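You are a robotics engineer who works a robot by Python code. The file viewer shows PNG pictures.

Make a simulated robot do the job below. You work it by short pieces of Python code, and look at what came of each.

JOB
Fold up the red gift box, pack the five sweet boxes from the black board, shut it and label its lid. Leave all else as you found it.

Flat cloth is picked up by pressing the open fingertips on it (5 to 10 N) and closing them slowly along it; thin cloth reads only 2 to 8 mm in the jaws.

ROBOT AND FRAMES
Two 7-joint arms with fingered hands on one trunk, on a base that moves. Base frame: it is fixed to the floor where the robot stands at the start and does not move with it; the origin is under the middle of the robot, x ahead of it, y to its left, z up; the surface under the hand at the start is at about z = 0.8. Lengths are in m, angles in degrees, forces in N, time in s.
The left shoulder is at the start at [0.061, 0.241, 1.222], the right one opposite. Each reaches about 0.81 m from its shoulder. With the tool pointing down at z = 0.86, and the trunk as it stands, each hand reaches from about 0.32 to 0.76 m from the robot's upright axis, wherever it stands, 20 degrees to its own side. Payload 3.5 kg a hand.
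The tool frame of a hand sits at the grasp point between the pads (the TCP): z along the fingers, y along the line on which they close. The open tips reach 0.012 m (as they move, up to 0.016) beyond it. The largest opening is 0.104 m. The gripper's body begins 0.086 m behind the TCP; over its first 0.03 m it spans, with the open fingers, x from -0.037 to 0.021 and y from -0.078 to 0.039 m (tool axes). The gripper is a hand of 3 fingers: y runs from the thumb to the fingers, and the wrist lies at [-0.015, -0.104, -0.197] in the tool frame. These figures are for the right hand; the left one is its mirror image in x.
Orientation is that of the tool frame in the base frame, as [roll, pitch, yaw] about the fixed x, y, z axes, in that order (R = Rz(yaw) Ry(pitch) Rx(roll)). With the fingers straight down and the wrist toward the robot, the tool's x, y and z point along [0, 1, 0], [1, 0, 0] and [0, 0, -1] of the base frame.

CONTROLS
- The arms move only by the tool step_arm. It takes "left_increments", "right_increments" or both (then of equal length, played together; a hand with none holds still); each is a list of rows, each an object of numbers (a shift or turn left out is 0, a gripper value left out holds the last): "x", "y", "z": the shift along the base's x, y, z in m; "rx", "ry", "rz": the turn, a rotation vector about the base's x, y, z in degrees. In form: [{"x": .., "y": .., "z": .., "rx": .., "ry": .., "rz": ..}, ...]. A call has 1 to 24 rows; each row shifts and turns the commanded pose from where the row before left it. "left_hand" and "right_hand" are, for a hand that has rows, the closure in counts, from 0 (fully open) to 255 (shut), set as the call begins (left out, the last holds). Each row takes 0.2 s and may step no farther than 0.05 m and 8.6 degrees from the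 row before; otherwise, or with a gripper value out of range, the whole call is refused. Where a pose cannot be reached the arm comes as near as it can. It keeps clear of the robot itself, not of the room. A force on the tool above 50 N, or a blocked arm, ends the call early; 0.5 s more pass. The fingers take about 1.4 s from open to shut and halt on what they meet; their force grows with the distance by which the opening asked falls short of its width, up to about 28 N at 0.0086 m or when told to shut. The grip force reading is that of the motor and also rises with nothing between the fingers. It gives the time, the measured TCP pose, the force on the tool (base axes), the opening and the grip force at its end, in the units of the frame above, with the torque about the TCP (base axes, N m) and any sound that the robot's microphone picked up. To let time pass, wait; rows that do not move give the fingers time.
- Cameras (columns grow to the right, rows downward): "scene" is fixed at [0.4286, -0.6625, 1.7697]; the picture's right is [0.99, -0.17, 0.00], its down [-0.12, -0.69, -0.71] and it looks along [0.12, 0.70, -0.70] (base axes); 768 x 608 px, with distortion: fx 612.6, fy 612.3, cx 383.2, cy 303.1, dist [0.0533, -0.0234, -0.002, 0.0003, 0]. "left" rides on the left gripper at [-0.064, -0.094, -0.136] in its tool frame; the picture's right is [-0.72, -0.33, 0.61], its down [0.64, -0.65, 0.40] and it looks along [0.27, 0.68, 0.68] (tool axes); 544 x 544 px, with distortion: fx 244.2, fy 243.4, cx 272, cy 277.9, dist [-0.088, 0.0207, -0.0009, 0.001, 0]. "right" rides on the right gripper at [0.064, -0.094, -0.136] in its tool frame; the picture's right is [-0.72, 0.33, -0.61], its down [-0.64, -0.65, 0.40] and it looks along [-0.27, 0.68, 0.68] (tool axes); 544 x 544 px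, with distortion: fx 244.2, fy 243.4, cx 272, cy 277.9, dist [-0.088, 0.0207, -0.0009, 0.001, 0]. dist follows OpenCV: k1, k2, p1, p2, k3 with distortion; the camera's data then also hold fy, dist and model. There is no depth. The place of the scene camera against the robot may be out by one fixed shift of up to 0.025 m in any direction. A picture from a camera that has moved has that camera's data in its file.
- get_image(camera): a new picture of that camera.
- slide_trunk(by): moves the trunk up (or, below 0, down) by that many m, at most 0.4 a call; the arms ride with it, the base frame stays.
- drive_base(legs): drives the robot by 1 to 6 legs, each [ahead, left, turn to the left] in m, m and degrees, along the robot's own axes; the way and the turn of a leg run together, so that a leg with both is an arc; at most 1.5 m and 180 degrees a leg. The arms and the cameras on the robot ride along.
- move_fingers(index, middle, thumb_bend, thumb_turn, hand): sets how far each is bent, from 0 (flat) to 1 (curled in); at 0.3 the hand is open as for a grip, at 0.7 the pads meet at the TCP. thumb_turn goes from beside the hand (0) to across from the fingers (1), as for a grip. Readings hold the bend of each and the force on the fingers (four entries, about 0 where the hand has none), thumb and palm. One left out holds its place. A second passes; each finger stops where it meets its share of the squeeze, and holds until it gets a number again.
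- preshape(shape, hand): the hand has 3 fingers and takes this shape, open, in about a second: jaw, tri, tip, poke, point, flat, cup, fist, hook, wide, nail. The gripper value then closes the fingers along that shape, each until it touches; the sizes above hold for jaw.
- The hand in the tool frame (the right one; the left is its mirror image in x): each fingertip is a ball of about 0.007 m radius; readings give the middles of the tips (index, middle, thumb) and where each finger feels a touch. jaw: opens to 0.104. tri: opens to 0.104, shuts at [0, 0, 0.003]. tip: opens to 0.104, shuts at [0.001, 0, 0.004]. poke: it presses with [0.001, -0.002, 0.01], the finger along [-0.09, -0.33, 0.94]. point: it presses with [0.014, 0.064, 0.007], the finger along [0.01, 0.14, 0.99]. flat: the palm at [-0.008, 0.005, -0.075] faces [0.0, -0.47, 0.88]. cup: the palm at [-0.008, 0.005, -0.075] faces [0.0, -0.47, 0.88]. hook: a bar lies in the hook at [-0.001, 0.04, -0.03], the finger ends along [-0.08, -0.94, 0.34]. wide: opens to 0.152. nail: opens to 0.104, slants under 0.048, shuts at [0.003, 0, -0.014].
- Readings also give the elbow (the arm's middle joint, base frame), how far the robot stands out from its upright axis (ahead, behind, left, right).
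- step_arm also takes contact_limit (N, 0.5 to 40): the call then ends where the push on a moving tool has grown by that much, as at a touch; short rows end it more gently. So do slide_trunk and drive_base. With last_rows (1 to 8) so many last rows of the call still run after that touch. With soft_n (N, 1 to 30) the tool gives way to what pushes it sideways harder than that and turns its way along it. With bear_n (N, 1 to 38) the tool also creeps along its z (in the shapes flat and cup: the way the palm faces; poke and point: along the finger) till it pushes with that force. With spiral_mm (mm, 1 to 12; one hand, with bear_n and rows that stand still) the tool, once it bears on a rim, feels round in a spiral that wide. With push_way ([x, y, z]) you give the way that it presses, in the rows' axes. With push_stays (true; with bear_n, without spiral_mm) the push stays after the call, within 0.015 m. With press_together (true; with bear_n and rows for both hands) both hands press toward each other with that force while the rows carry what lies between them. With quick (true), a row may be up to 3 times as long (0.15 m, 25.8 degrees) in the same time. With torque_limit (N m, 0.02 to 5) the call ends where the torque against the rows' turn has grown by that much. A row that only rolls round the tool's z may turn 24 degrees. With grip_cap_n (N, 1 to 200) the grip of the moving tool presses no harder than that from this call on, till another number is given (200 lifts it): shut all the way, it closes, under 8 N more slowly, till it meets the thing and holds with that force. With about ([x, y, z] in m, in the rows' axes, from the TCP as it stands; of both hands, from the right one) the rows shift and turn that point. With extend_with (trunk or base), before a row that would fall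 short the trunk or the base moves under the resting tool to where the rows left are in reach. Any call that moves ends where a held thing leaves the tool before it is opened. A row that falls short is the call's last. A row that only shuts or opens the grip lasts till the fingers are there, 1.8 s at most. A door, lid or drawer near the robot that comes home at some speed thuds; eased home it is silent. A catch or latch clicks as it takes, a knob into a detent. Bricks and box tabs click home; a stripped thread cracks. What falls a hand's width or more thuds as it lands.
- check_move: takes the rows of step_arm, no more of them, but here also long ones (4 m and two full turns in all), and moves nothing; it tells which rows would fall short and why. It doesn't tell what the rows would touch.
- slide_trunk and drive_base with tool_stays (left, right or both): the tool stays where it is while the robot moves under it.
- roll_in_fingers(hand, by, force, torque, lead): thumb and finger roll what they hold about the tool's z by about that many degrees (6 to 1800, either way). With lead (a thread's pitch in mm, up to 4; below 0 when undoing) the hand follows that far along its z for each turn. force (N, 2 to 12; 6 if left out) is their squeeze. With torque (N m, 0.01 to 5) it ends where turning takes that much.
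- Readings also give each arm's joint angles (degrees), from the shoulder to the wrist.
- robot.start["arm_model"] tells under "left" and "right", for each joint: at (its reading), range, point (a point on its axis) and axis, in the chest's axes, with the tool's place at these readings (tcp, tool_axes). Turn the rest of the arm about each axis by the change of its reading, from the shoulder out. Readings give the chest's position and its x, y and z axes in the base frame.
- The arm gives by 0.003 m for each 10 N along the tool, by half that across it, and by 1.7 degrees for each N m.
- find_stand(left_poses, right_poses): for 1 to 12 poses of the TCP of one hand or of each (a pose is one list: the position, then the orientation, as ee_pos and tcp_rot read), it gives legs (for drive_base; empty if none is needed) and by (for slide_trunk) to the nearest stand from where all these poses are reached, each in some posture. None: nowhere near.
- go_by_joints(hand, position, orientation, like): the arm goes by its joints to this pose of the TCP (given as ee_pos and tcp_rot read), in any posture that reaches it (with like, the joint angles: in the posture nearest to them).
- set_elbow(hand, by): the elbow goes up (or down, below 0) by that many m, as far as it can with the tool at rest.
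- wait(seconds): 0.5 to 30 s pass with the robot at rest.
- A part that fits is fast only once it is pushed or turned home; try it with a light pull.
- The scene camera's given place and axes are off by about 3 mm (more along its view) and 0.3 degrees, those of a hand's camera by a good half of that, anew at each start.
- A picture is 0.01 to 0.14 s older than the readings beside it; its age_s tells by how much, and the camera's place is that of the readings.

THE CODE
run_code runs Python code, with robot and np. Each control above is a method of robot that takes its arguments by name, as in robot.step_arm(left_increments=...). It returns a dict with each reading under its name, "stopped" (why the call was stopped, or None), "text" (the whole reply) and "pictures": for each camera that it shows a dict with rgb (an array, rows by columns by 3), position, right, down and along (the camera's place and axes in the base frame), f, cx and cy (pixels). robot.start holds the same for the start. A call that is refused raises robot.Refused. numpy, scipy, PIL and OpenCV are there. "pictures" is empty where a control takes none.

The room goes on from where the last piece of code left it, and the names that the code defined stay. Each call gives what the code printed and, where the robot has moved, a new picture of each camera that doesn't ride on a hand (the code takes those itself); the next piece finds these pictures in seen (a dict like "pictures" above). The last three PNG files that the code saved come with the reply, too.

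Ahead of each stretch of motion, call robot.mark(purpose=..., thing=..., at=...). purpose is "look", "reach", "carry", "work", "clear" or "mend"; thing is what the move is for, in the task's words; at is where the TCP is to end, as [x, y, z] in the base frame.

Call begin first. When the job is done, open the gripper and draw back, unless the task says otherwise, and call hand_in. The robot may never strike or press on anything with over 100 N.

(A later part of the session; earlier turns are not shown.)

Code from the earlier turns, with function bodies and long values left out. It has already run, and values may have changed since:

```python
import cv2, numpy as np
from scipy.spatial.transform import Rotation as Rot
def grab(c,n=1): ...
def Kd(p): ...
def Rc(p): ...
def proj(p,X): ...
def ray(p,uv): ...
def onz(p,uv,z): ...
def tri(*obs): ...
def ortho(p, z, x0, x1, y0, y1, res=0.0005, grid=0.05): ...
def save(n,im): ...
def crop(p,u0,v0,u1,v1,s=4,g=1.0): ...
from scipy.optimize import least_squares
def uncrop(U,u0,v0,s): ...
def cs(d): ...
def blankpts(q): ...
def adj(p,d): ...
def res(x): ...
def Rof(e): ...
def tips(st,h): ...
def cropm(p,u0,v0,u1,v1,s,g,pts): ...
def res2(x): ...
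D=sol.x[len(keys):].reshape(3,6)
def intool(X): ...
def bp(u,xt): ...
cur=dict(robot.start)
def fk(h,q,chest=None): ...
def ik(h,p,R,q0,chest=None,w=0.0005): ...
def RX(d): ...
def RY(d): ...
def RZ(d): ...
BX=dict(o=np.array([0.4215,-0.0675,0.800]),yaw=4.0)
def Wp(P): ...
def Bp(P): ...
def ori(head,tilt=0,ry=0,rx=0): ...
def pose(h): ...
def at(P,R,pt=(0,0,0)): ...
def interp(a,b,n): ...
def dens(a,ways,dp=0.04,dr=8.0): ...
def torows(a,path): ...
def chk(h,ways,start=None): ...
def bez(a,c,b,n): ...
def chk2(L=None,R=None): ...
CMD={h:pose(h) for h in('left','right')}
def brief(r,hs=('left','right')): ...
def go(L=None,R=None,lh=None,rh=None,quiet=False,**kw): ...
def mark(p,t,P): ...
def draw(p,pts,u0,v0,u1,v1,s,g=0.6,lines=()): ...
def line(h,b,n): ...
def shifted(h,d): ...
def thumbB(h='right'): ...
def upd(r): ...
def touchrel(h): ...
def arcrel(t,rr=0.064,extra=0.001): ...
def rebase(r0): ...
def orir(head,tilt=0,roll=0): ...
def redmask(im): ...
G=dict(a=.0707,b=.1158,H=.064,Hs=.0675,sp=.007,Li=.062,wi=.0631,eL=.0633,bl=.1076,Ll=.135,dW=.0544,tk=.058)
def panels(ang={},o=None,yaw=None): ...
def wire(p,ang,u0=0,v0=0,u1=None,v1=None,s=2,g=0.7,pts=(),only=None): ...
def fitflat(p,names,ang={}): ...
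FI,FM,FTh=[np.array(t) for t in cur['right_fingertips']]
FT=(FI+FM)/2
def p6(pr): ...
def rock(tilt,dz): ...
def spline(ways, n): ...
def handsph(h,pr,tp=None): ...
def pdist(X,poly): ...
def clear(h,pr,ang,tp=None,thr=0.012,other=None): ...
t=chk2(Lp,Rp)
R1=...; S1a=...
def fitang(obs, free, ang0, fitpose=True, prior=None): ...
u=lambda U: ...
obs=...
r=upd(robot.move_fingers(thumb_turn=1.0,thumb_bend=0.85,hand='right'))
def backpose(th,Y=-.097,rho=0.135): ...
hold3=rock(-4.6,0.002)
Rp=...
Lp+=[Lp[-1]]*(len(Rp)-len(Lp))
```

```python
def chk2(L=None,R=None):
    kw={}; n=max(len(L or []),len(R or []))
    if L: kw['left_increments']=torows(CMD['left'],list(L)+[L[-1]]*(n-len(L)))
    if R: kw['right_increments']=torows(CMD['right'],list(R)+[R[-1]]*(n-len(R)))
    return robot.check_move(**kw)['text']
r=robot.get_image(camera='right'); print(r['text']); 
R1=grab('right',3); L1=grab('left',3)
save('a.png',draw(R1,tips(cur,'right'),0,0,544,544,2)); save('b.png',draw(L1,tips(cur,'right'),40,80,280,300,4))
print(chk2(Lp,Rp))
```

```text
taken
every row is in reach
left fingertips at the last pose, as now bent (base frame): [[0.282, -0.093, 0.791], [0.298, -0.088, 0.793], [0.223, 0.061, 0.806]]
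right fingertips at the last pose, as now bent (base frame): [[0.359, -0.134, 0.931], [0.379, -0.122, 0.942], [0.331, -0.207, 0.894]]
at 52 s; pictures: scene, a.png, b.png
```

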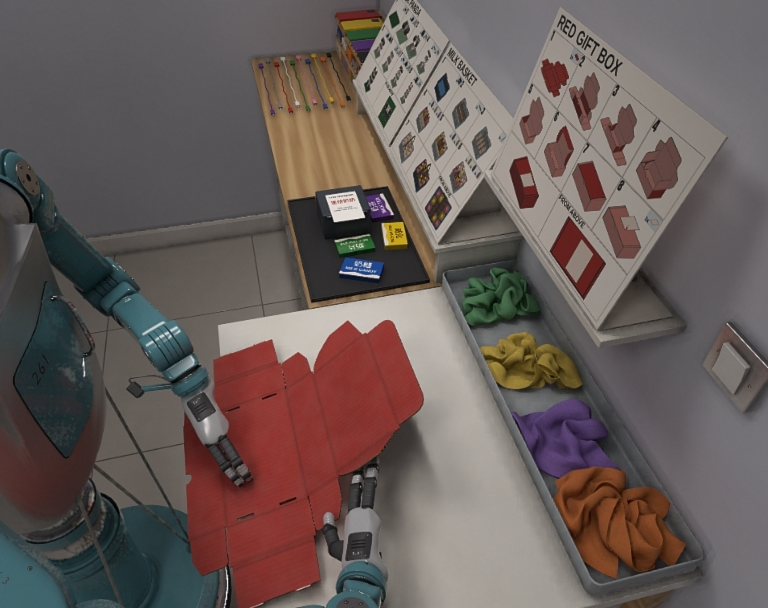

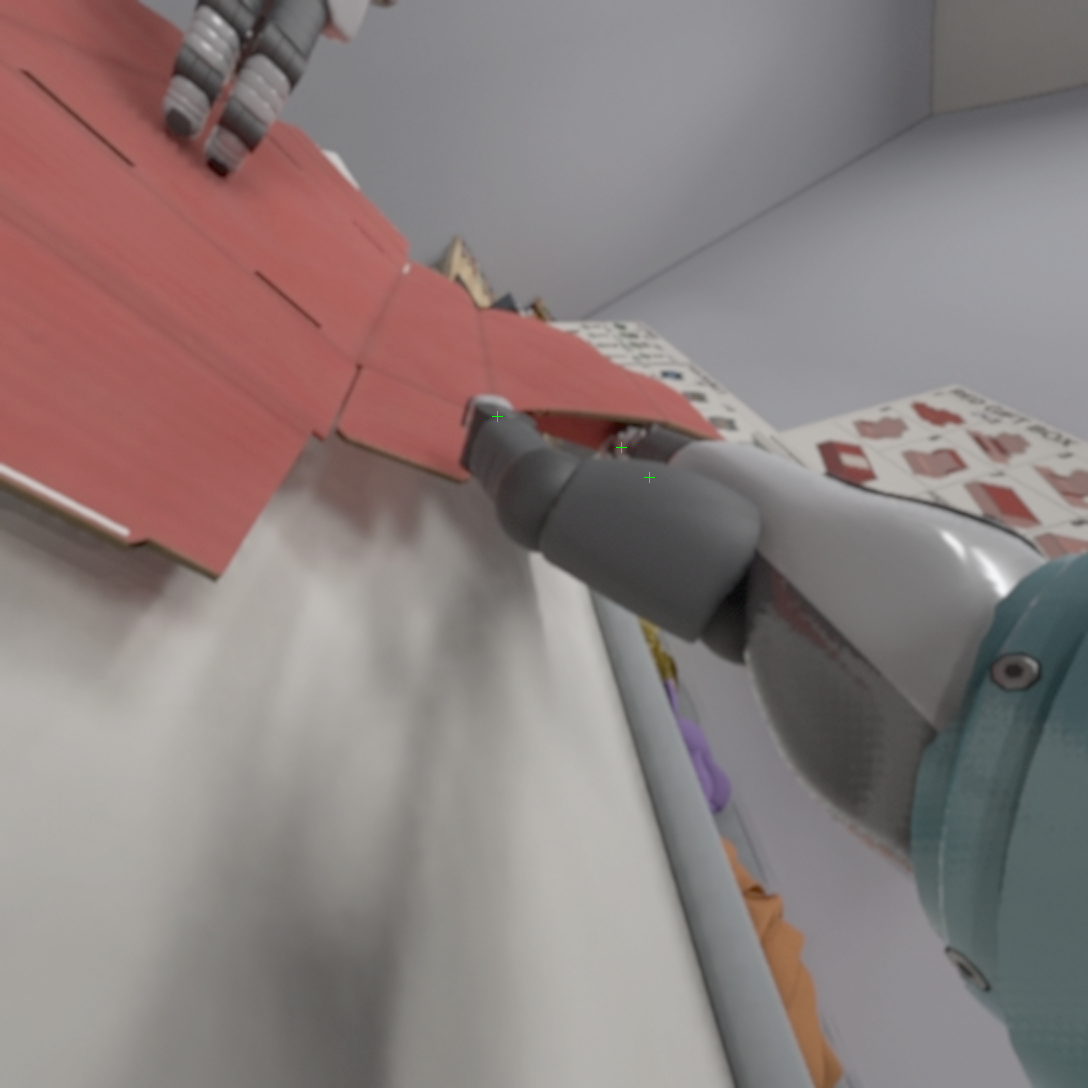

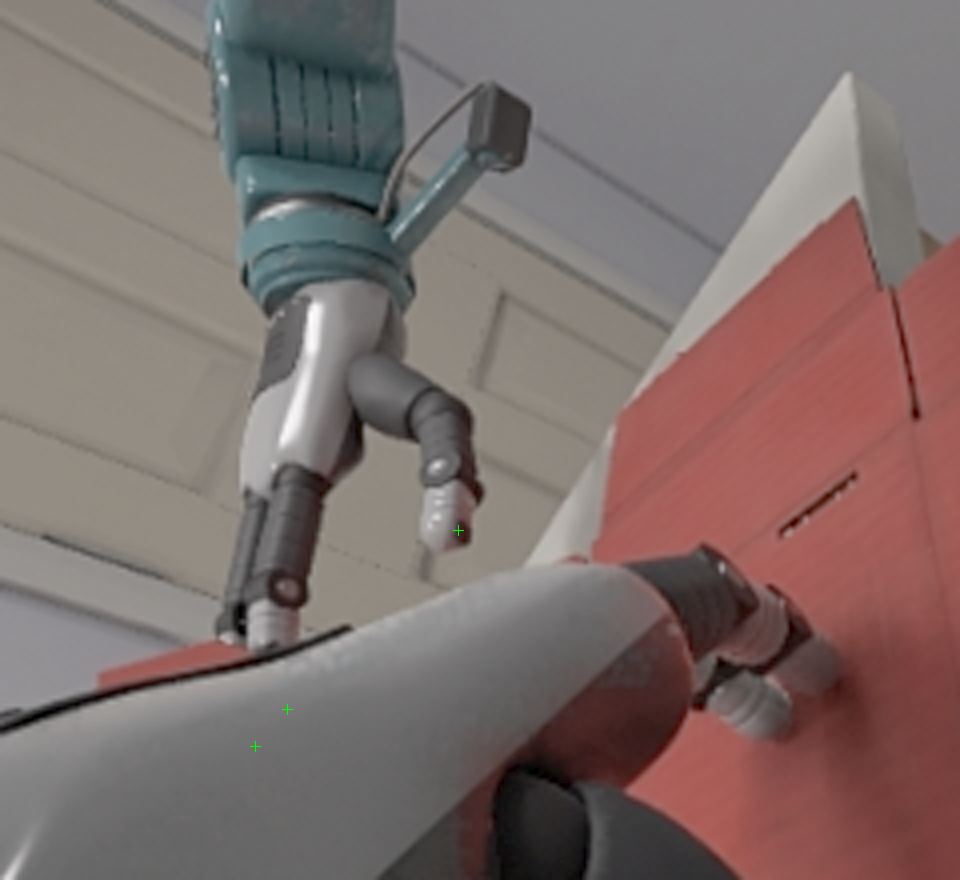

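```python
mark('work','back wall of the red gift box: fold it up',Rp[-1][0])
r=go(Lp,Rp); print(touchrel('right'),cur['right_wrist_torque'])
S1=grab('scene',3); S1a=adj(S1,D[2]); L1=grab('left',3); R1=grab('right',3)
A=dict(B=106,lid=5,dR=30)
save('a.png',wire(S1a,A,150,230,450,608,3)); save('b.png',wire(L1,A,only=['base'])); save('c.png',wire(R1,A,only=['dR','BeR','base']))
```

```text
left joints allow a turn about the tool's z of: [210.0, -40.0] | right joints allow a turn about the tool's z of: [210.0, -190.0]
L B [-0.055   0.0273 -0.0044] rot [-179.5, -12.2, 22.7] F [-4.0, 3.1, 20.1] w 0.1521 gf 0.1 ff [7.0, 13.0, 0.1, 0.0, 0.1, 0.0] q [ 17  16 -56 116  13 -70 -10]
   tipsB [[-0.0392, -0.0556, 0.0086], [-0.023, -0.0497, 0.0096], [-0.0816, 0.1059, 0.0109]] bend [0.14, 0.16, 0.0, 1.0] cmd-meas [ 0.002   0.003  -0.0065]
R B [ 0.0765 -0.1788  0.0866] rot [157.8, 33.0, -174.6] F [0.1, -0.3, -0.5] w 0.072 gf 0.0 ff [0.0, 0.0, 0.0, 0.0, 0.0, 0.1] q [ 40  55 -49  88 -53  53  60]
   tipsB [[0.0303, -0.0968, 0.1328], [0.0549, -0.0881, 0.1415], [0.016, -0.1674, 0.0851]] bend [0.0, 0.0, 0.84, 0.32] cmd-meas [-0.0017  0.0018  0.002 ]
[None, None, None] [-0.01, 0.02, 0.02]
at 57 s; pictures: scene, a.png, b.png, c.png
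```

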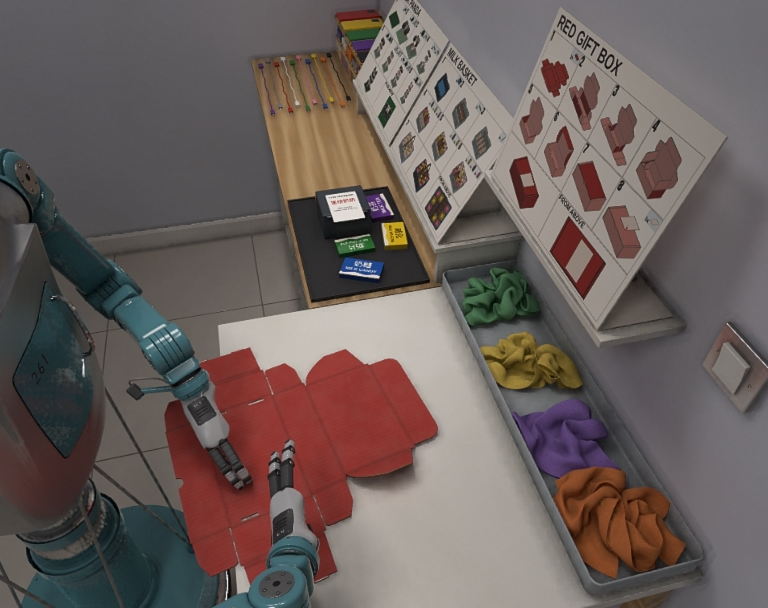

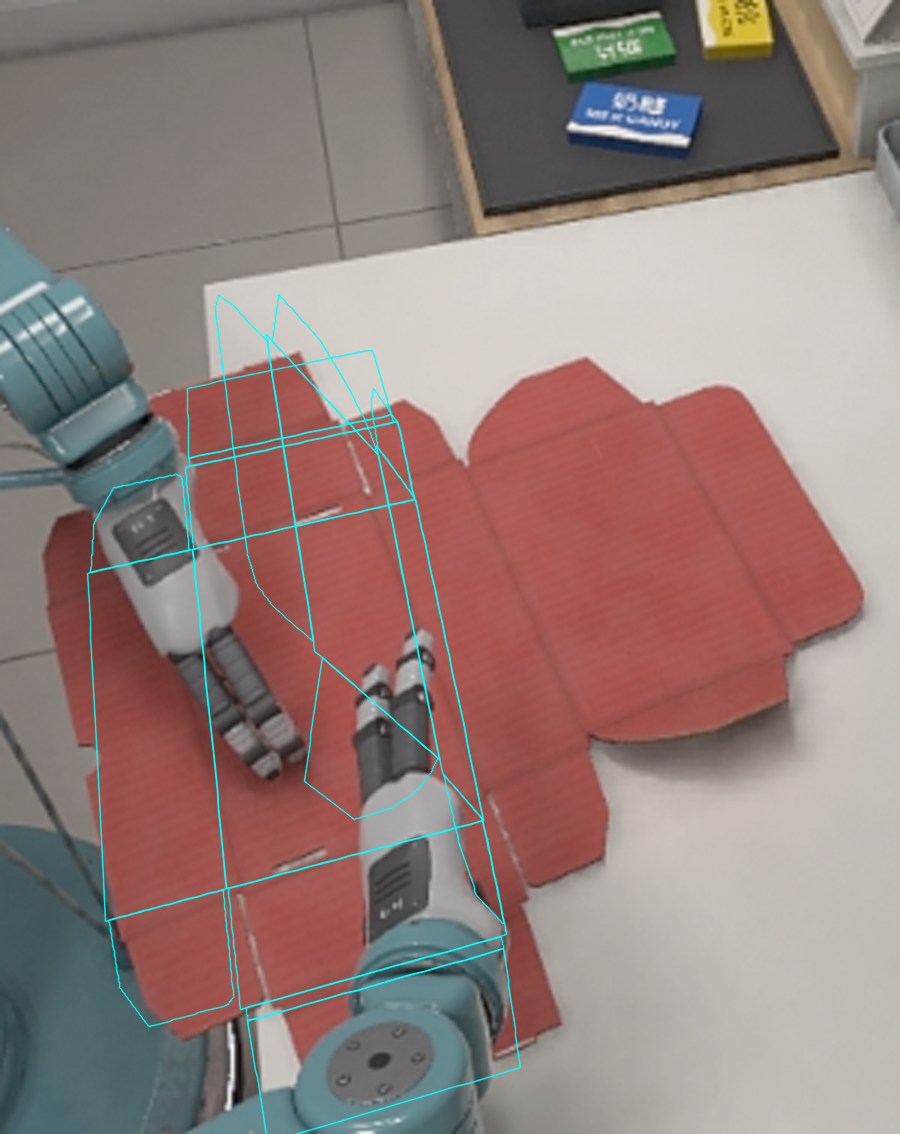

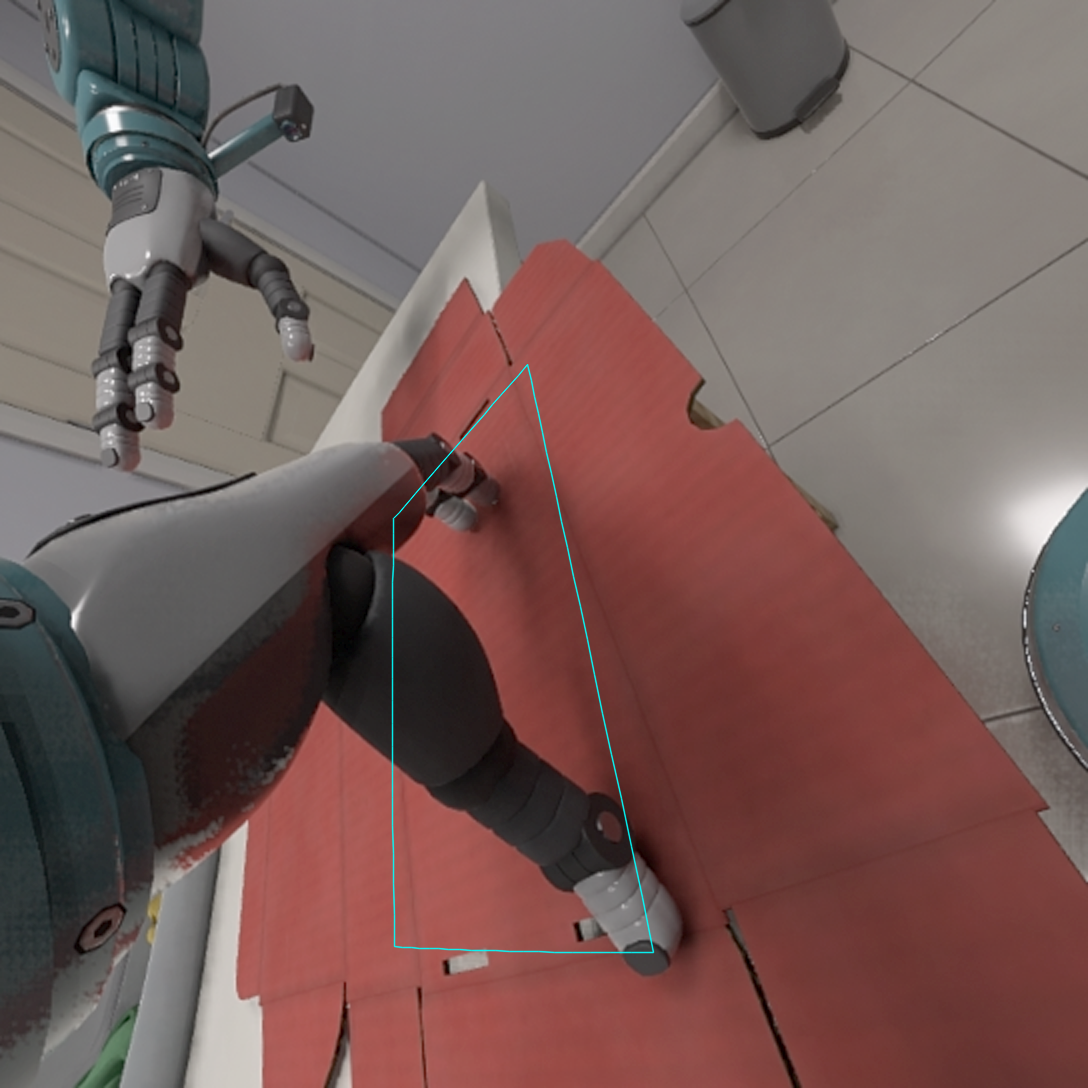

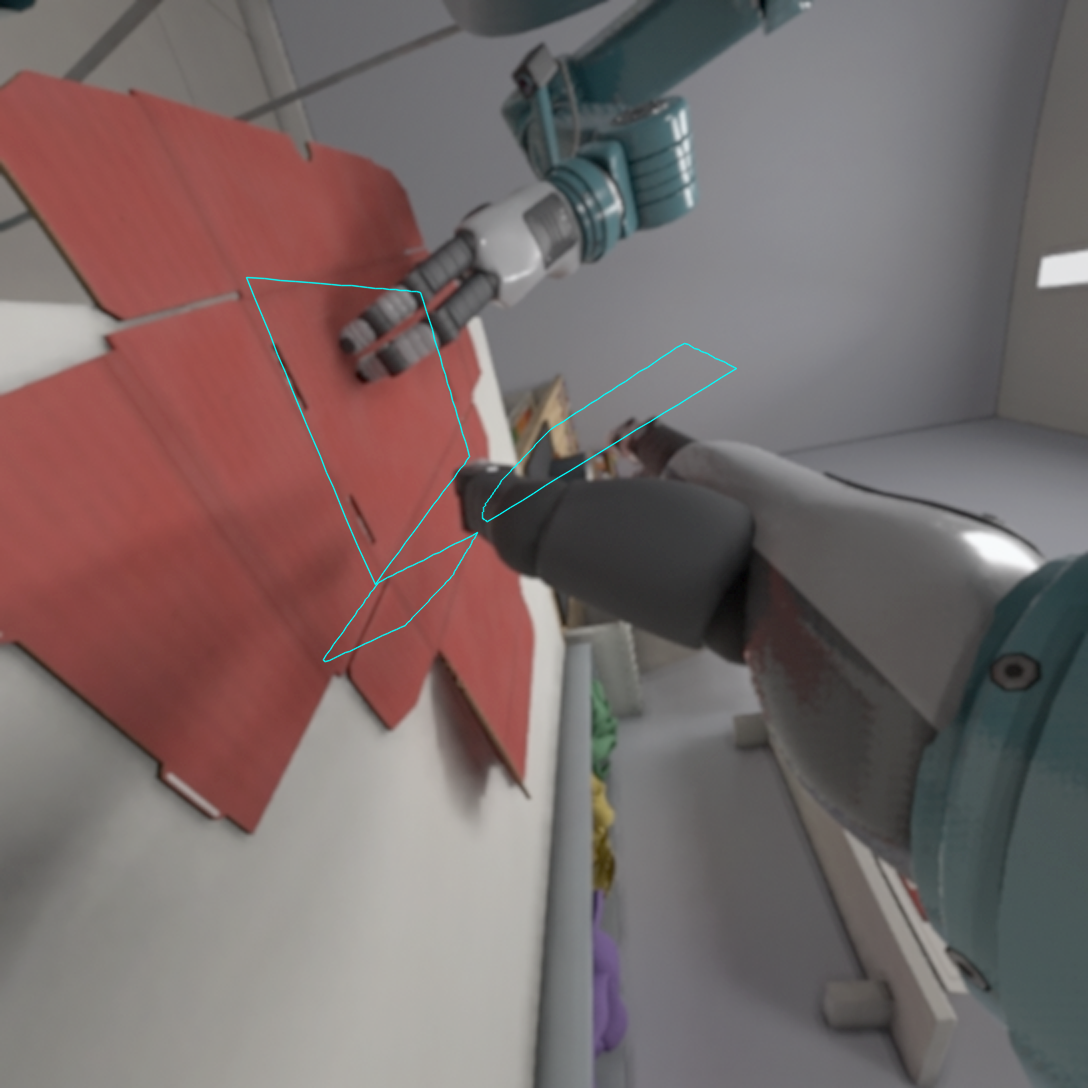

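```python
S1=grab('scene',6); S1a=adj(S1,D[2]); R1=grab('right',6); L1=grab('left',6)
u=lambda U:uncrop(U,150,230,3)
obs=[(S1a,'iL',1,u((298,352))),(S1a,'iR',1,u((560,1024))),(S1a,'oR',1,u((528,897))),(S1a,'FeR',3,u((186,1038))),(S1a,'BeL',3,u((403,400))),(S1a,'BeR',3,u((604,858))),(S1a,'lid',0,u((467,466))),
 (S1a,'dL',5,u((587,358))),(S1a,'lid',1,u((655,402))),(S1a,'lid',2,u((793,653))),(S1a,'lid',3,u((590,737))),(S1a,'dR',5,u((788,700))),(S1a,'base',2,u((240,895))),(S1a,'base',1,u((492,796))),(S1a,'base',0,u((369,493))),
 (R1,'iR',1,np.array((250,833))/2),(R1,'BeR',3,np.array((391,729))/2),(R1,'dR',5,np.array((529,797))/2),(R1,'base',2,np.array((240,295))/2),(R1,'lid',3,np.array((441,652))/2)]
BX['yaw']=16
A,o,yaw=fitang(obs,['B','lid','dR'],dict(B=2,dR=20))
BX['o']=o; BX['yaw']=yaw
print([Bp(t).round(4) for t in tips(cur,'left')])
for y in(-.25,-.15,0,.1,.2): print('table edge',Bp((0.2568-0.0668*y,y,.8)).round(4))
save('a.png',wire(S1a,A,150,320,480,608,4)); save('c.png',crop(R1,150,270,310,430,7,0.7))
```

```text
{'B': 2.8, 'dR': 36.7, 'lid': -2.7} [ 0.3048 -0.0373  0.8005] 14.36 res [0.8 0.9 1.1 0.9 0.6 0.2 0.7 0.5 0.3 1.  0.9 0.9 0.2 1.4 0.4 1.9 1.3 1.4
 1.5 1.8]
[array([-0.0365, -0.0537,  0.0086]), array([-0.0196, -0.0501,  0.0096]), array([-0.0547,  0.1124,  0.0109])]
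table edge [-0.083  -0.1983 -0.0005]
table edge [-0.0647 -0.0998 -0.0005]
table edge [-0.0372  0.048  -0.0005]
table edge [-0.0189  0.1466 -0.0005]
table edge [-0.0006  0.2451 -0.0005]
at 57 s; pictures: a.png, c.png
```

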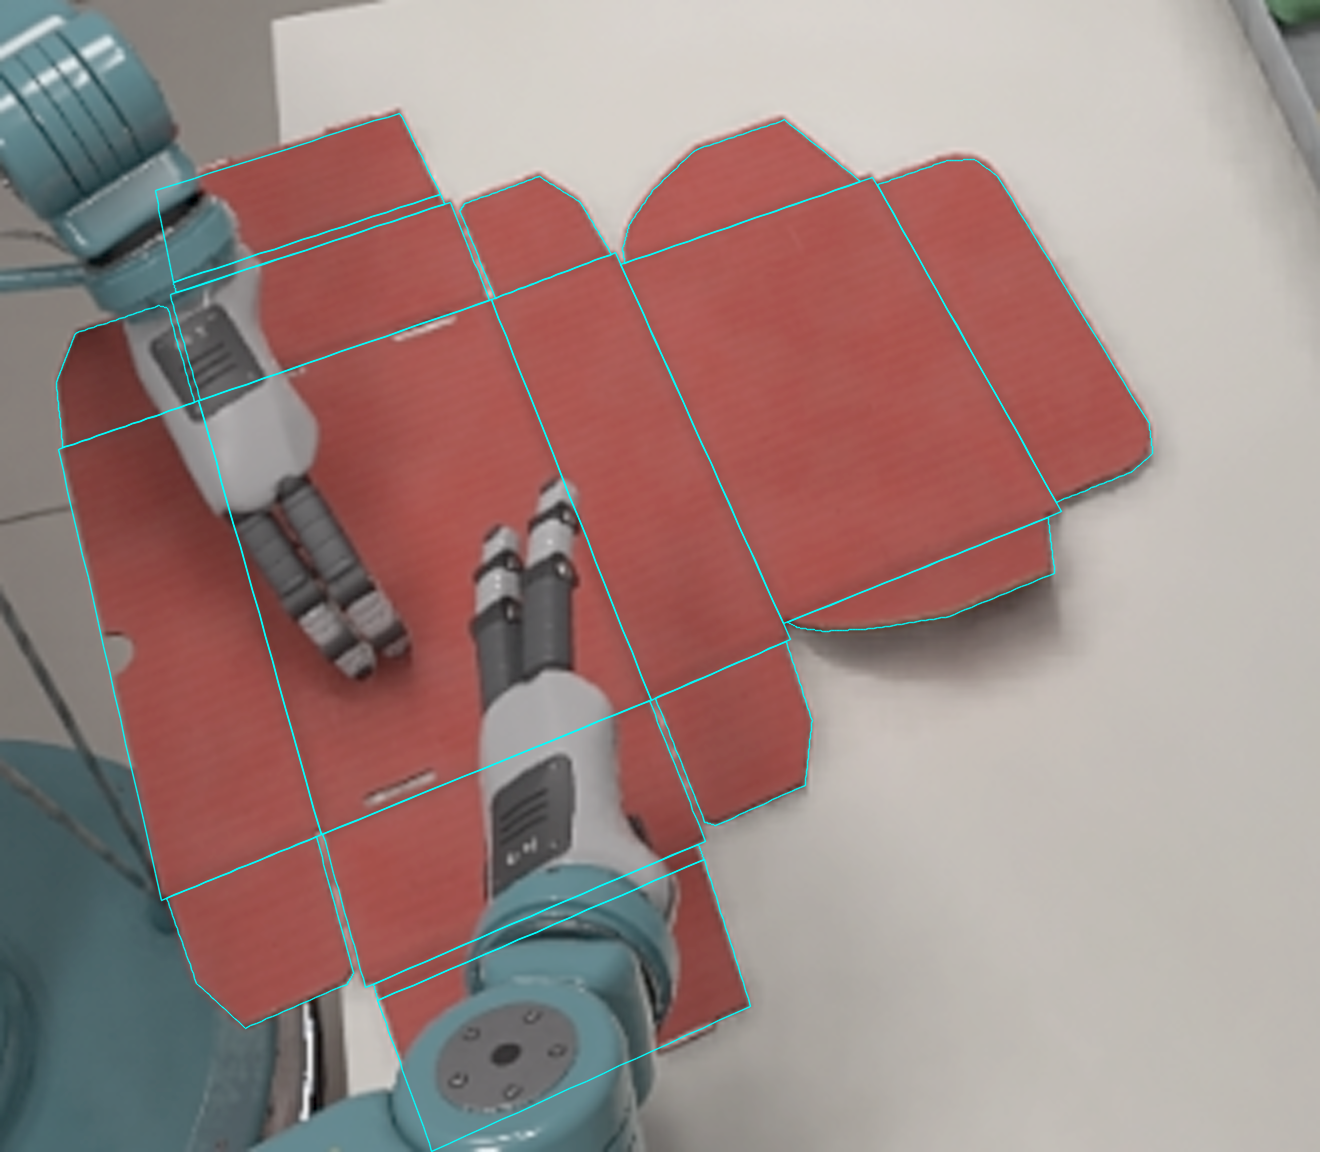

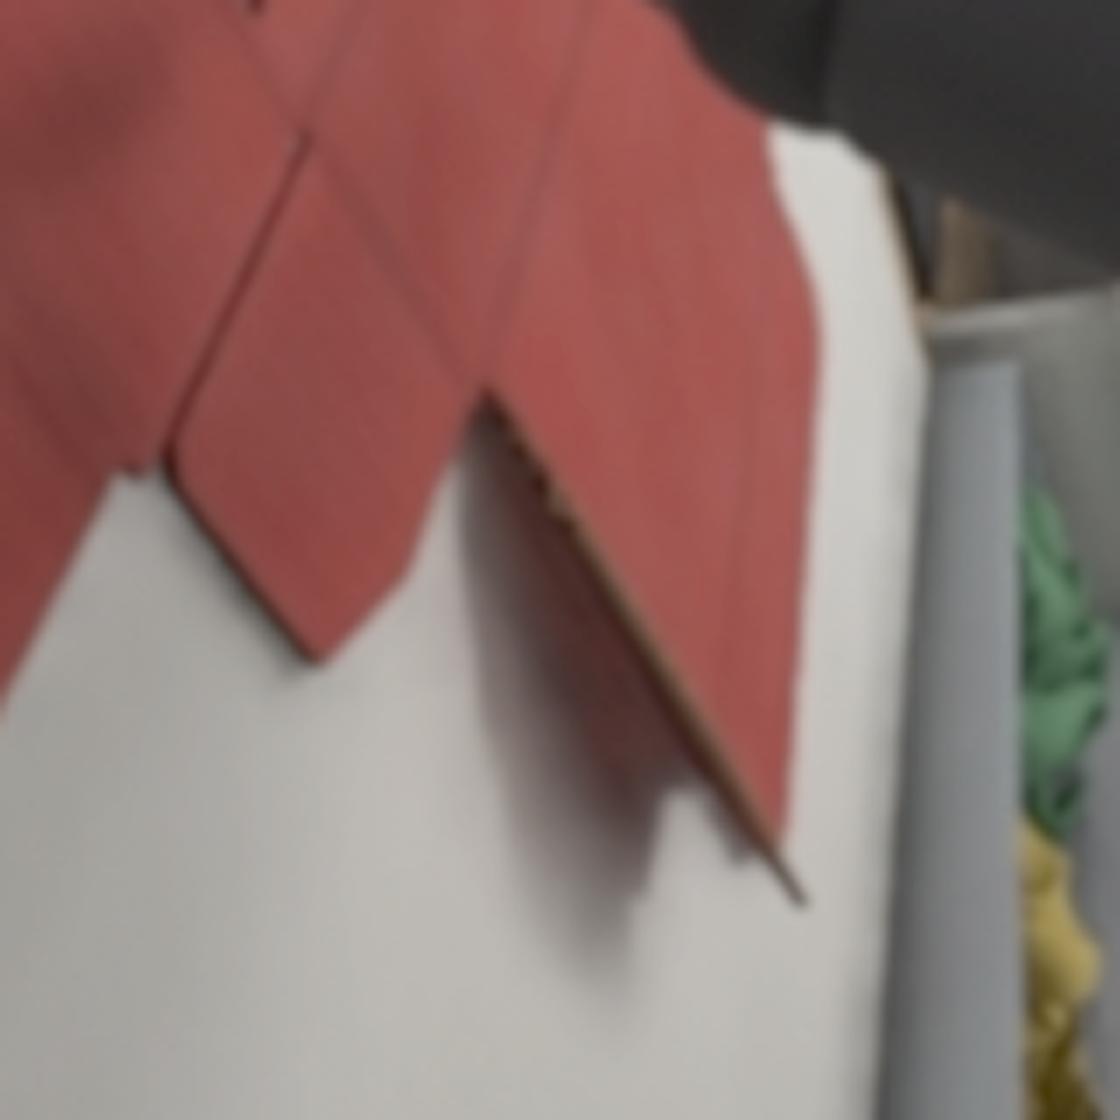

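```python
mark('mend','lid end of the red gift box: get the fingers well under it',Wp((.1,-.2,.09)))
r=upd(robot.move_fingers(thumb_turn=1.0,thumb_bend=0.4,hand='right')); print(cur['right_fingertips'],cur['right_bend'])
E0=np.array([0.2568,0,0.8005]); ED=np.array([-0.0668,1,0]); ED/=np.linalg.norm(ED)
def tipR(al): return Rot.from_rotvec(-ED*np.radians(al)).as_matrix()
def tipP(P,al): return E0+(np.asarray(P)-E0)@tipR(al).T
_panels=panels
def panels(ang={},o=None,yaw=None):
    P=_panels({k:v for k,v in ang.items() if k!='rock'},o,yaw)
    return {k:tipP(v,ang['rock']) for k,v in P.items()} if ang.get('rock') else P
tL=tips(cur,'left'); Lt=np.array(cur['left_fingertips']); cM=tL[1].copy(); cT=tL[2].copy(); cM[2]=0.8096; cT[2]=0.8088; RLm=pose('left')[1]
def holdpose(al,dM=0,dT=0,roll=0):
    # thumb and middle-finger centres follow the rocked floor; dM,dT = preload along its normal
    n=tipR(al)@[0,0,1.]; M=tipP(cM,al)-n*dM; T=tipP(cT,al)-n*dT
    v0=RLm@(Lt[1]-Lt[2]); v1=M-T; ax=np.cross(v0,v1); an=np.arctan2(np.linalg.norm(ax),v0@v1)
    R=Rot.from_rotvec(v1/np.linalg.norm(v1)*np.radians(roll)).as_matrix()@Rot.from_rotvec(ax/np.linalg.norm(ax)*an).as_matrix()@RLm
    return ((M+T)/2-R@(Lt[1]+Lt[2])/2,R)
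c=CMD['left']; print('now cmd centres',[(c[0]+c[1]@t).round(4) for t in Lt],cM.round(4),cT.round(4))
def lidpose(al,B,Y=-.068,rho=0.125,gap=0.009,head=75,tilt=22,roll=0):
    c,s=cs(B); P=tipP(Wp((G['a']+rho*c+gap*s,Y,.001+rho*s-gap*c)),al); R=ori(head,tilt,roll)
    return (P-R@FI,R)
for Y in(-.19,-.15,-.11,-.068):
    pr=lidpose(32,0,Y,gap=.027,roll=-10); print(Y,Bp(pr[0]+pr[1]@FI).round(3),clear('right',pr,dict(rock=32,dR=37),other=handsph('left',holdpose(32))))
for al,B in((32,0),(24,14),(16,29),(8,44),(0,60)):
    pr=lidpose(al,B+2,roll=-10-.12*B,head=75+B/15); print(al,B,Bp(pr[0]+pr[1]@FI).round(3),clear('right',pr,dict(rock=al,B=B,lid=4,dR=37)),clear('left',holdpose(al),dict(rock=al,B=B),thr=.004))
for B in(75,90,105,120,135):
    pr=lidpose(0,B+2,roll=-10-.15*B,head=min(90,79+(B-60)/3)); hp=holdpose(0,roll=max(0,(B-110)*.9))
    print(B,Bp(pr[0]+pr[1]@FI).round(3),clear('right',pr,dict(B=B,lid=4,dR=37),other=handsph('left',hp)),{k:v for k,v in clear('left',hp,dict(B=B,lid=5,dR=37),thr=.03).items() if k.split('-')[1] in('B','lid','tuck','dL','dR')})
```

```text
[[0.0142, 0.0998, -0.0287], [-0.0111, 0.1058, -0.0197], [0.0748, -0.0373, -0.0217]] [0.0, 0.0, 0.34, 0.3]
now cmd centres [array([ 0.2855, -0.0957,  0.7974]), array([ 0.301 , -0.0881,  0.7984]), array([0.2259, 0.0598, 0.81  ])] [ 0.2981 -0.0909  0.8096] [0.2242 0.058  0.8088]
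-0.19 [ 0.169 -0.185  0.122] {}
-0.15 [ 0.17  -0.145  0.118] {}
-0.11 [ 0.171 -0.105  0.115] {}
-0.068 [ 0.172 -0.064  0.111] {'idxP-lid': 4, 'idx-lid': 4, 'idxP-dR': 4, 'idx-dR': 4}
32 0 [ 0.16  -0.061  0.13 ] {'thbP-BeR': 8, 'thb-BeR': 8, 'idxP-lid': -5, 'idx-lid': -8, 'midP-lid': -2, 'mid-lid': -2, 'idxP-dR': -8, 'idx-dR': -7, 'midP-dR': -2, 'mid-dR': -2, 'palm-dR': 4} {'mid-base': 0, 'thb-base': -2, 'thb-oL': -1}
24 14 [ 0.162 -0.062  0.125] {'thbP-BeR': 1, 'thb-BeR': 1, 'idxP-lid': -4, 'idx-lid': -8, 'midP-lid': -1, 'mid-lid': -1, 'idxP-dR': -9, 'idx-dR': -6, 'midP-dR': -1, 'mid-dR': -1, 'palm-dR': 3} {'mid-base': 0, 'thb-base': -2, 'thb-oL': -1}
16 29 [ 0.158 -0.063  0.121] {'thbP-BeR': -2, 'thb-BeR': -6, 'idxP-lid': -4, 'idx-lid': -7, 'midP-lid': 0, 'mid-lid': 0, 'idxP-dR': -10, 'idx-dR': -5, 'midP-dR': 0, 'mid-dR': 0, 'palm-dR': 1} {'idx-base': 4, 'mid-base': 0, 'thb-base': -2, 'thb-oL': -1}
8 44 [ 0.15  -0.065  0.114] {'thbP-BeR': 4, 'thb-BeR': -6, 'idxP-lid': -3, 'idx-lid': -7, 'midP-lid': 1, 'mid-lid': 1, 'idxP-dR': -10, 'idx-dR': -5, 'midP-dR': 1, 'mid-dR': 1, 'palm-dR': 1} {'idx-base': 1, 'mid-base': 0, 'thb-base': -2, 'thb-oL': -1}
0 60 [ 0.137 -0.068  0.107] {'thb-BeR': 5, 'idxP-lid': -4, 'idx-lid': -8, 'midP-lid': 4, 'mid-lid': 4, 'idxP-dR': -10, 'idx-dR': -5, 'midP-dR': 4, 'mid-dR': 4, 'palm-dR': 1} {'idx-base': -1, 'mid-base': 0, 'thb-base': -2, 'thb-oL': -1, 'idx-table': 1, 'mid-table': 2}
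75 [ 0.108 -0.068  0.121] {'idxP-lid': -8, 'idx-lid': -9, 'midP-lid': 11, 'mid-lid': 11, 'idxP-dR': -9, 'idx-dR': -9, 'midP-dR': 11, 'mid-dR': 11, 'palm-dR': 10} {}
90 [ 0.075 -0.068  0.126] {'idxP-lid': -5, 'idx-lid': -5, 'idxP-dR': -5, 'idx-dR': -5} {}
105 [ 0.043 -0.068  0.123] {'idxP-lid': -2, 'idx-lid': -2, 'idxP-dR': -2, 'idx-dR': -2} {}
120 [ 0.012 -0.068  0.112] {'idxP-lid': 2, 'idx-lid': 0, 'idxP-dR': 2, 'idx-dR': 2} {'palm-lid': 28, 'flange-lid': 11, 'flange-dL': 14, 'flange-tuck': -1}
135 [-0.015 -0.068  0.093] {'idxP-lid': 5, 'idx-lid': 1, 'idxP-dR': 5, 'idx-dR': 5, 'thb-oR': 8, 'thb-sR': 6, 'thb-iR': 6, 'thb-table': 8} {'midP-lid': 28, 'palm-lid': 3, 'flange-lid': -4, 'flange-dL': 7, 'palm-tuck': 3, 'flange-tuck': -24}
at 58 s; pictures: scene
```

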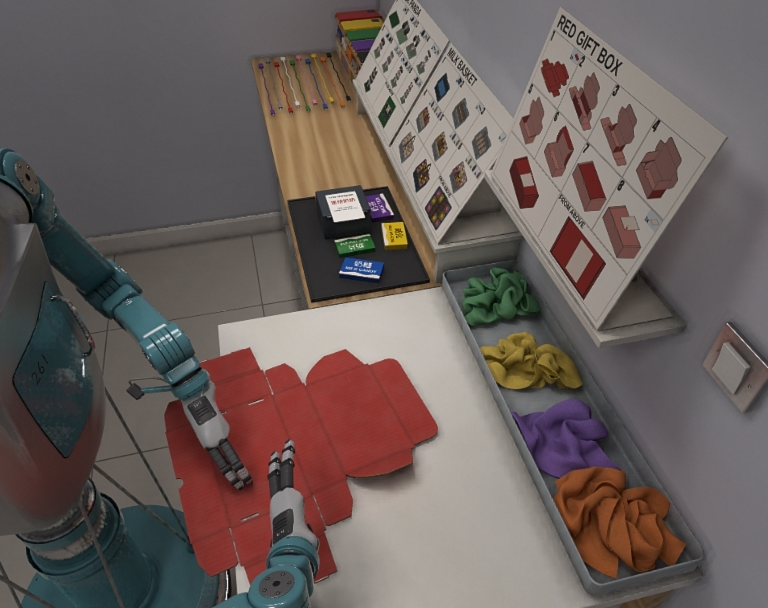

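```python
mark('mend','lid end of the red gift box: get it in reach of the right hand',CMD['right'][0])
r=upd(robot.drive_base(legs=[[0.005,0,12]],tool_stays='both')); brief(r); print(cur['robot x, y, heading'],cur['chest position'],cur['right_fingertips'])
S1=grab('scene',4); S1a=adj(S1,D[2])
x,e=fitflat(S1a,[('tuck',3,4),('tuck',0,1),('tuck',6,7),('dL',4,5),('dL',5,6),('BeL',2,3),('BeR',2,3),('iL',0,1),('iL',1,2),('FeR',2,3),('FeL',3,4)]); print(x,e)
save('a.png',draw(S1a,list(tips(cur,'left'))+list(tips(cur,'right')),150,380,350,560,6))
```

```text
L B [-0.0396  0.0302 -0.0043] rot [-179.5, -11.6, 22.6] F [-5.5, 3.3, 20.2] w 0.1522 gf 0.2 ff [8.7, 11.1, 0.1, 0.0, 0.0, 0.0] q [ 23   8 -62 107  18 -69 -17]
   tipsB [[-0.0362, -0.0522, 0.0071], [-0.0193, -0.0506, 0.0096], [-0.0541, 0.1119, 0.011]] bend [0.14, 0.16, 0.0, 1.0] cmd-meas [ 0.0016  0.0034 -0.0066]
R B [ 0.0601 -0.1923  0.0862] rot [157.7, 33.1, -174.2] F [0.5, 0.0, -0.3] w 0.1412 gf 0.0 ff [0.0, 0.0, 0.0, 0.0, 0.1, 0.1] q [ 17  75 -37  99 -33  43  46]
   tipsB [[0.0257, -0.1048, 0.1324], [0.0512, -0.0995, 0.1412], [0.0652, -0.2416, 0.0667]] bend [0.0, 0.0, 0.32, 1.0] cmd-meas [-0.0019  0.0015  0.0024]
[-0.0704, 0.0021, 12.2] [-0.0349, 0.0089, 1.2253] [[0.0142, 0.0998, -0.0287], [-0.0111, 0.1058, -0.0197], [0.0003, -0.0532, 0.0031]]
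[ 0.30623673 -0.03553636 14.84080573] 0.3615277396207261
at 61 s; pictures: scene, a.png
```

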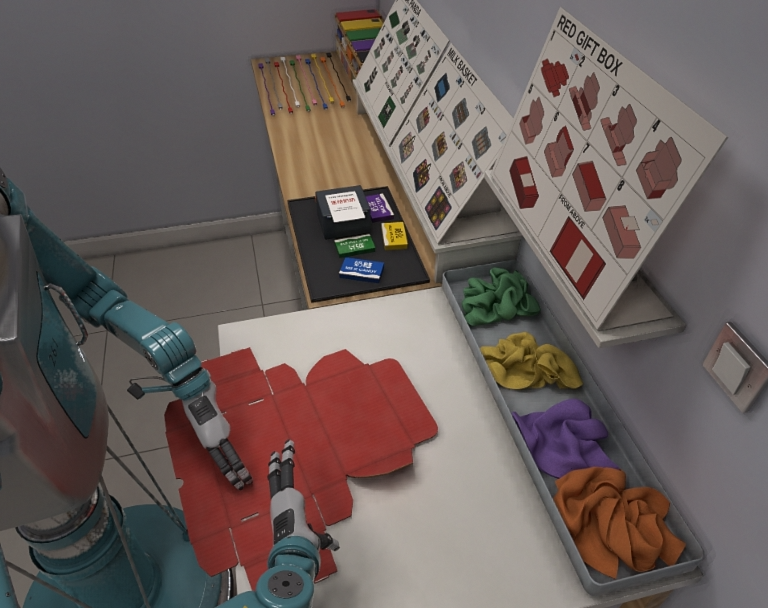

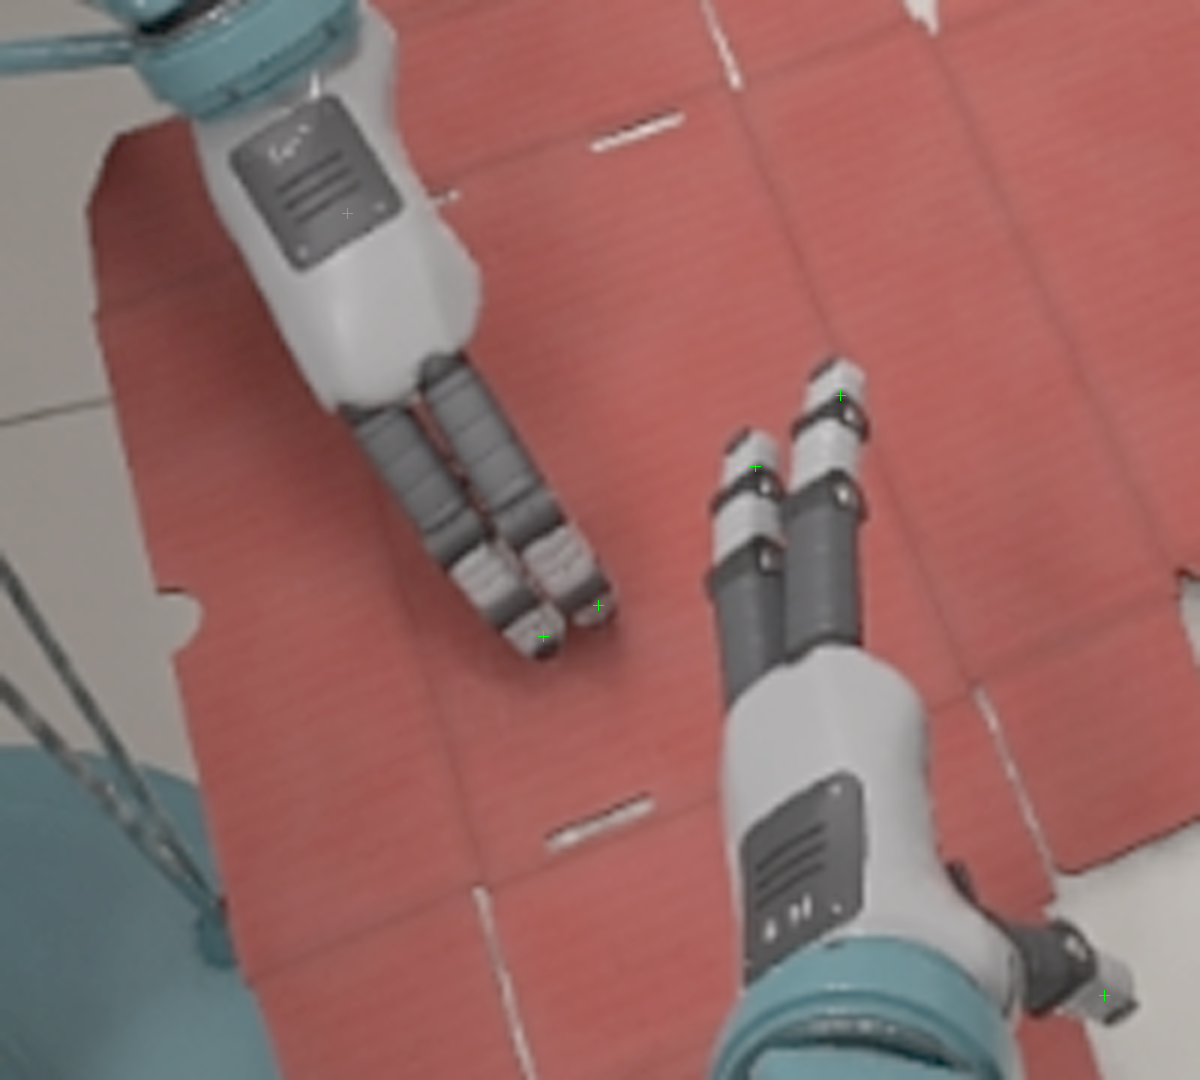

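```python
BX['o'][:2]=[0.3056,-0.0362]; BX['yaw']=14.6
FI=np.array(cur['right_fingertips'][0])
def lidp(al,B,Y=-.068,gap=0.012):
    th=al+B; return lidpose(al,B,Y,0.135,gap,head=min(90,79+max(0,th-50)/4),tilt=30-min(6,max(0,th-70)/5),roll=-(12+0.5*(th-32)))
for Y in(-.19,-.15,-.11,-.068):
    pr=lidp(32,0,Y,gap=.028); print(Y,Bp(pr[0]+pr[1]@FI).round(3),clear('right',pr,dict(rock=32,dR=37),other=handsph('left',holdpose(32))))
for al,B in((32,0),(24,14),(16,29),(8,44),(0,60),(0,75),(0,90),(0,105),(0,120),(0,135)):
    pr=lidp(al,B+2); print(al,B,Bp(pr[0]+pr[1]@FI).round(3),clear('right',pr,dict(rock=al,B=B,lid=4,dR=37),thr=.008))
Rp=spline([CMD['right'],at((.06,-.185,.145),ori(84,25,-25),FI),at((.13,-.2,.135),ori(80,29,-15),FI),lidp(32,0,-.18,.028)],12)
Lp=interp(CMD['left'],holdpose(0,.002,.001),3)+[holdpose(32*s,.002*(1-s),.001+.002*s) for s in (0.06,.16,.3,.45,.6,.74,.86,.95,1)]
t=chk2(Lp,Rp); print(t)
R2=Rp+[lidp(32,0,-.12,.028),lidp(32,0,-.068,.026)]+[lidp(al,B+2) for al,B in((32,0),(24,14),(16,29),(8,44),(0,60),(0,75),(0,90),(0,105),(0,120))]
t2=chk2(R=R2); print(t2)
if 'fall short' not in t+t2:
    mark('reach','lid end of the red gift box: lift it and get under it',Rp[-1][0])
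    r=go(Lp,Rp)
    S1=grab('scene',3); S1a=adj(S1,D[2]); R1=grab('right',3)
    A=dict(rock=32,dR=37)
    save('a.png',wire(S1a,A,150,260,450,608,4)); save('c.png',wire(R1,A,only=['dR','BeR','lid']))
```

```text
-0.19 [ 0.177 -0.185  0.128] {}
-0.15 [ 0.178 -0.145  0.124] {}
-0.11 [ 0.18  -0.105  0.12 ] {'thb-table': 8}
-0.068 [ 0.181 -0.063  0.115] {'thb-table': 4}
32 0 [ 0.17  -0.061  0.133] {'idxP-lid': 3, 'idx-lid': 3, 'idxP-dR': 3, 'idx-dR': 3}
24 14 [ 0.171 -0.062  0.13 ] {'idxP-lid': 1, 'idx-lid': 1, 'idxP-dR': 1, 'idx-dR': 1}
16 29 [ 0.167 -0.063  0.126] {'idxP-lid': 0, 'idx-lid': 0, 'idxP-dR': 0, 'idx-dR': 0}
8 44 [ 0.159 -0.065  0.121] {'idxP-lid': -1, 'idx-lid': -1, 'idxP-dR': -1, 'idx-dR': -1}
0 60 [ 0.145 -0.068  0.115] {'idxP-lid': -1, 'idx-lid': -1, 'idxP-dR': -1, 'idx-dR': -1}
0 75 [ 0.113 -0.068  0.13 ] {'idxP-lid': 0, 'idx-lid': 0, 'idxP-dR': 0, 'idx-dR': 0}
0 90 [ 0.078 -0.068  0.136] {'idxP-lid': 1, 'idx-lid': 1, 'idxP-dR': 1, 'idx-dR': 1}
0 105 [ 0.043 -0.068  0.134] {'idxP-lid': 2, 'idx-lid': 2, 'idxP-dR': 2, 'idx-dR': 2}
0 120 [ 0.009 -0.068  0.122] {'idxP-lid': 3, 'idx-lid': 3, 'idxP-dR': 3, 'idx-dR': 3}
0 135 [-0.02  -0.068  0.102] {'idxP-lid': 4, 'idx-lid': 3, 'idxP-dR': 4, 'idx-dR': 4}
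right hand would fall short: row 9, 10, 11, 12 (row 9: the arm is stretched; short by 0.015 m and 2.0 degrees; the last pose is in reach with the trunk moved by -0.15 m; with extend_with the robot looks for a place from which the rows are in reach)
left fingertips at the last pose, as now bent (base frame): [[0.269, -0.099, 0.835], [0.285, -0.093, 0.838], [0.225, 0.054, 0.791]]
right fingertips at the last pose, as now bent (base frame): [[0.524, -0.163, 0.926], [0.549, -0.152, 0.926], [0.566, -0.273, 0.822]]
right hand would fall short: row 9, 10, 11, 12, 13 (row 9: the arm is stretched; short by 0.015 m and 2.0 degrees; another posture of the arm reaches the last pose; with extend_with the robot looks for a place from which the rows are in reach)
right fingertips at the last pose, as now bent (base frame): [[0.334, -0.103, 0.921], [0.35, -0.089, 0.938], [0.448, -0.204, 0.882]]
at 61 s; pictures: scene
```

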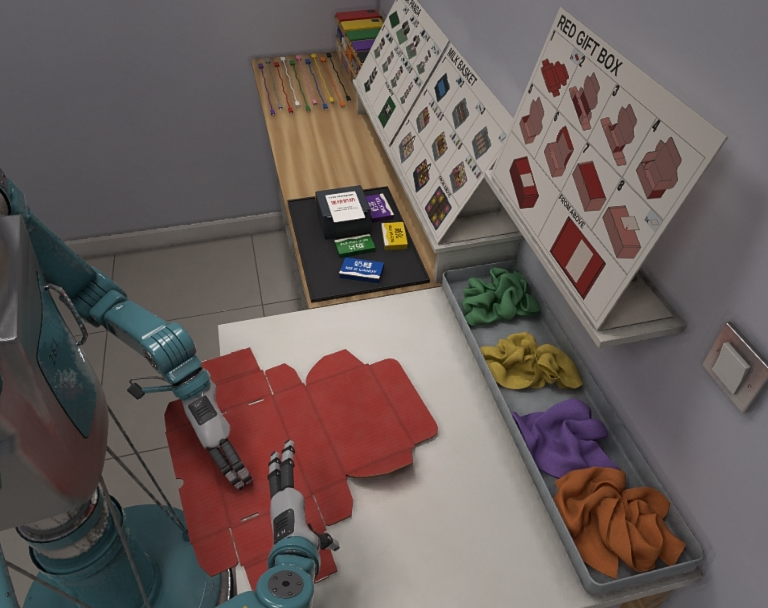

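```python
def lidp(al,B,Y=-.068,gap=0.011,head=None):
    th=al+B; return lidpose(al,B,Y,0.135,gap,head=head or min(90,78+max(0,th-50)/4),tilt=29-min(5,max(0,th-70)/5),roll=-(16+0.48*(th-32)))
pre=lidp(32,0,-.175,.026,62); ins=[lidp(32,0,-.145,.026,65),lidp(32,0,-.115,.025,70),lidp(32,0,-.088,.023,74),lidp(32,0,-.068,.02,77)]
for pr in [pre]+ins: print(Bp(pr[0]+pr[1]@FI).round(3),clear('right',pr,dict(rock=32,dR=37),other=handsph('left',holdpose(32))))
Rp=spline([CMD['right'],at((.06,-.185,.145),ori(78,25,-25),FI),at((.13,-.195,.138),ori(66,28,-18),FI),pre],12)
for k in(3,5,7,9,11): print(k,clear('right',Rp[k],dict(rock=[0,0,0,2,5,10,14,19,24,28,30,32][k],dR=37)))
t=chk2(Lp,Rp); print(t)
R2=Rp+ins+[lidp(al,B+2) for al,B in((32,0),(16,29),(0,60),(0,75),(0,90),(0,105),(0,120))]
t2=chk2(R=R2); print(t2)
if 'fall short' not in t+t2:
    mark('reach','lid end of the red gift box: lift it and get under it',Rp[-1][0])
    r=go(Lp,Rp)
    S1=grab('scene',3); S1a=adj(S1,D[2]); R1=grab('right',3)
    A=dict(rock=32,dR=37)
    save('a.png',wire(S1a,A,150,260,450,608,4)); save('c.png',wire(R1,A,only=['dR','BeR','lid']))
```

```text
[ 0.177 -0.169  0.128] {'thb-table': 10}
[ 0.178 -0.14   0.125] {'thb-table': 8}
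[ 0.178 -0.11   0.123] {'thb-table': 9}
[ 0.178 -0.083  0.122] {'thb-table': 10}
[ 0.177 -0.062  0.122] {'idxP-lid': 9, 'idx-lid': 9, 'idxP-dR': 9, 'idx-dR': 9}
3 {}
5 {}
7 {}
9 {}
11 {'thb-table': 10}
every row is in reach
left fingertips at the last pose, as now bent (base frame): [[0.269, -0.099, 0.835], [0.285, -0.093, 0.838], [0.225, 0.054, 0.791]]
right fingertips at the last pose, as now bent (base frame): [[0.521, -0.159, 0.927], [0.549, -0.154, 0.929], [0.537, -0.269, 0.816]]
every row is in reach
right fingertips at the last pose, as now bent (base frame): [[0.333, -0.103, 0.92], [0.348, -0.089, 0.938], [0.448, -0.203, 0.885]]
left joints allow a turn about the tool's z of: [220.0, -30.0] | right joints allow a turn about the tool's z of: [270.0, -20.0]
L B [-0.0479  0.0262  0.0006] rot [163.8, -12.7, 22.2] F [-1.4, -0.8, 2.2] w 0.1513 gf 0.0 ff [0.1, 0.0, 0.0, 0.0, 2.5, 0.0] q [ 19  17 -61 110  27 -47 -25]
   tipsB [[-0.0516, -0.0498, 0.0343], [-0.0348, -0.0487, 0.0374], [-0.0566, 0.1097, -0.008]] bend [0.14, 0.16, 0.0, 1.0] cmd-meas [ 0.003   0.0021 -0.007 ]
R B [ 0.1781 -0.246   0.0502] rot [143.2, 14.1, 166.0] F [-0.7, 0.1, 0.1] w 0.1409 gf 0.0 ff [0.0, 0.0, 0.1, 0.0, 0.0, 0.1] q [ 44  46 -42  43 -36  69  58]
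   tipsB [[0.1784, -0.1747, 0.127], [0.2056, -0.1779, 0.1297], [0.1671, -0.2855, 0.0175]] bend [0.0, 0.0, 0.32, 1.0] cmd-meas [-0.0034  0.0044  0.0009]
at 65 s; pictures: scene, a.png, c.png
```

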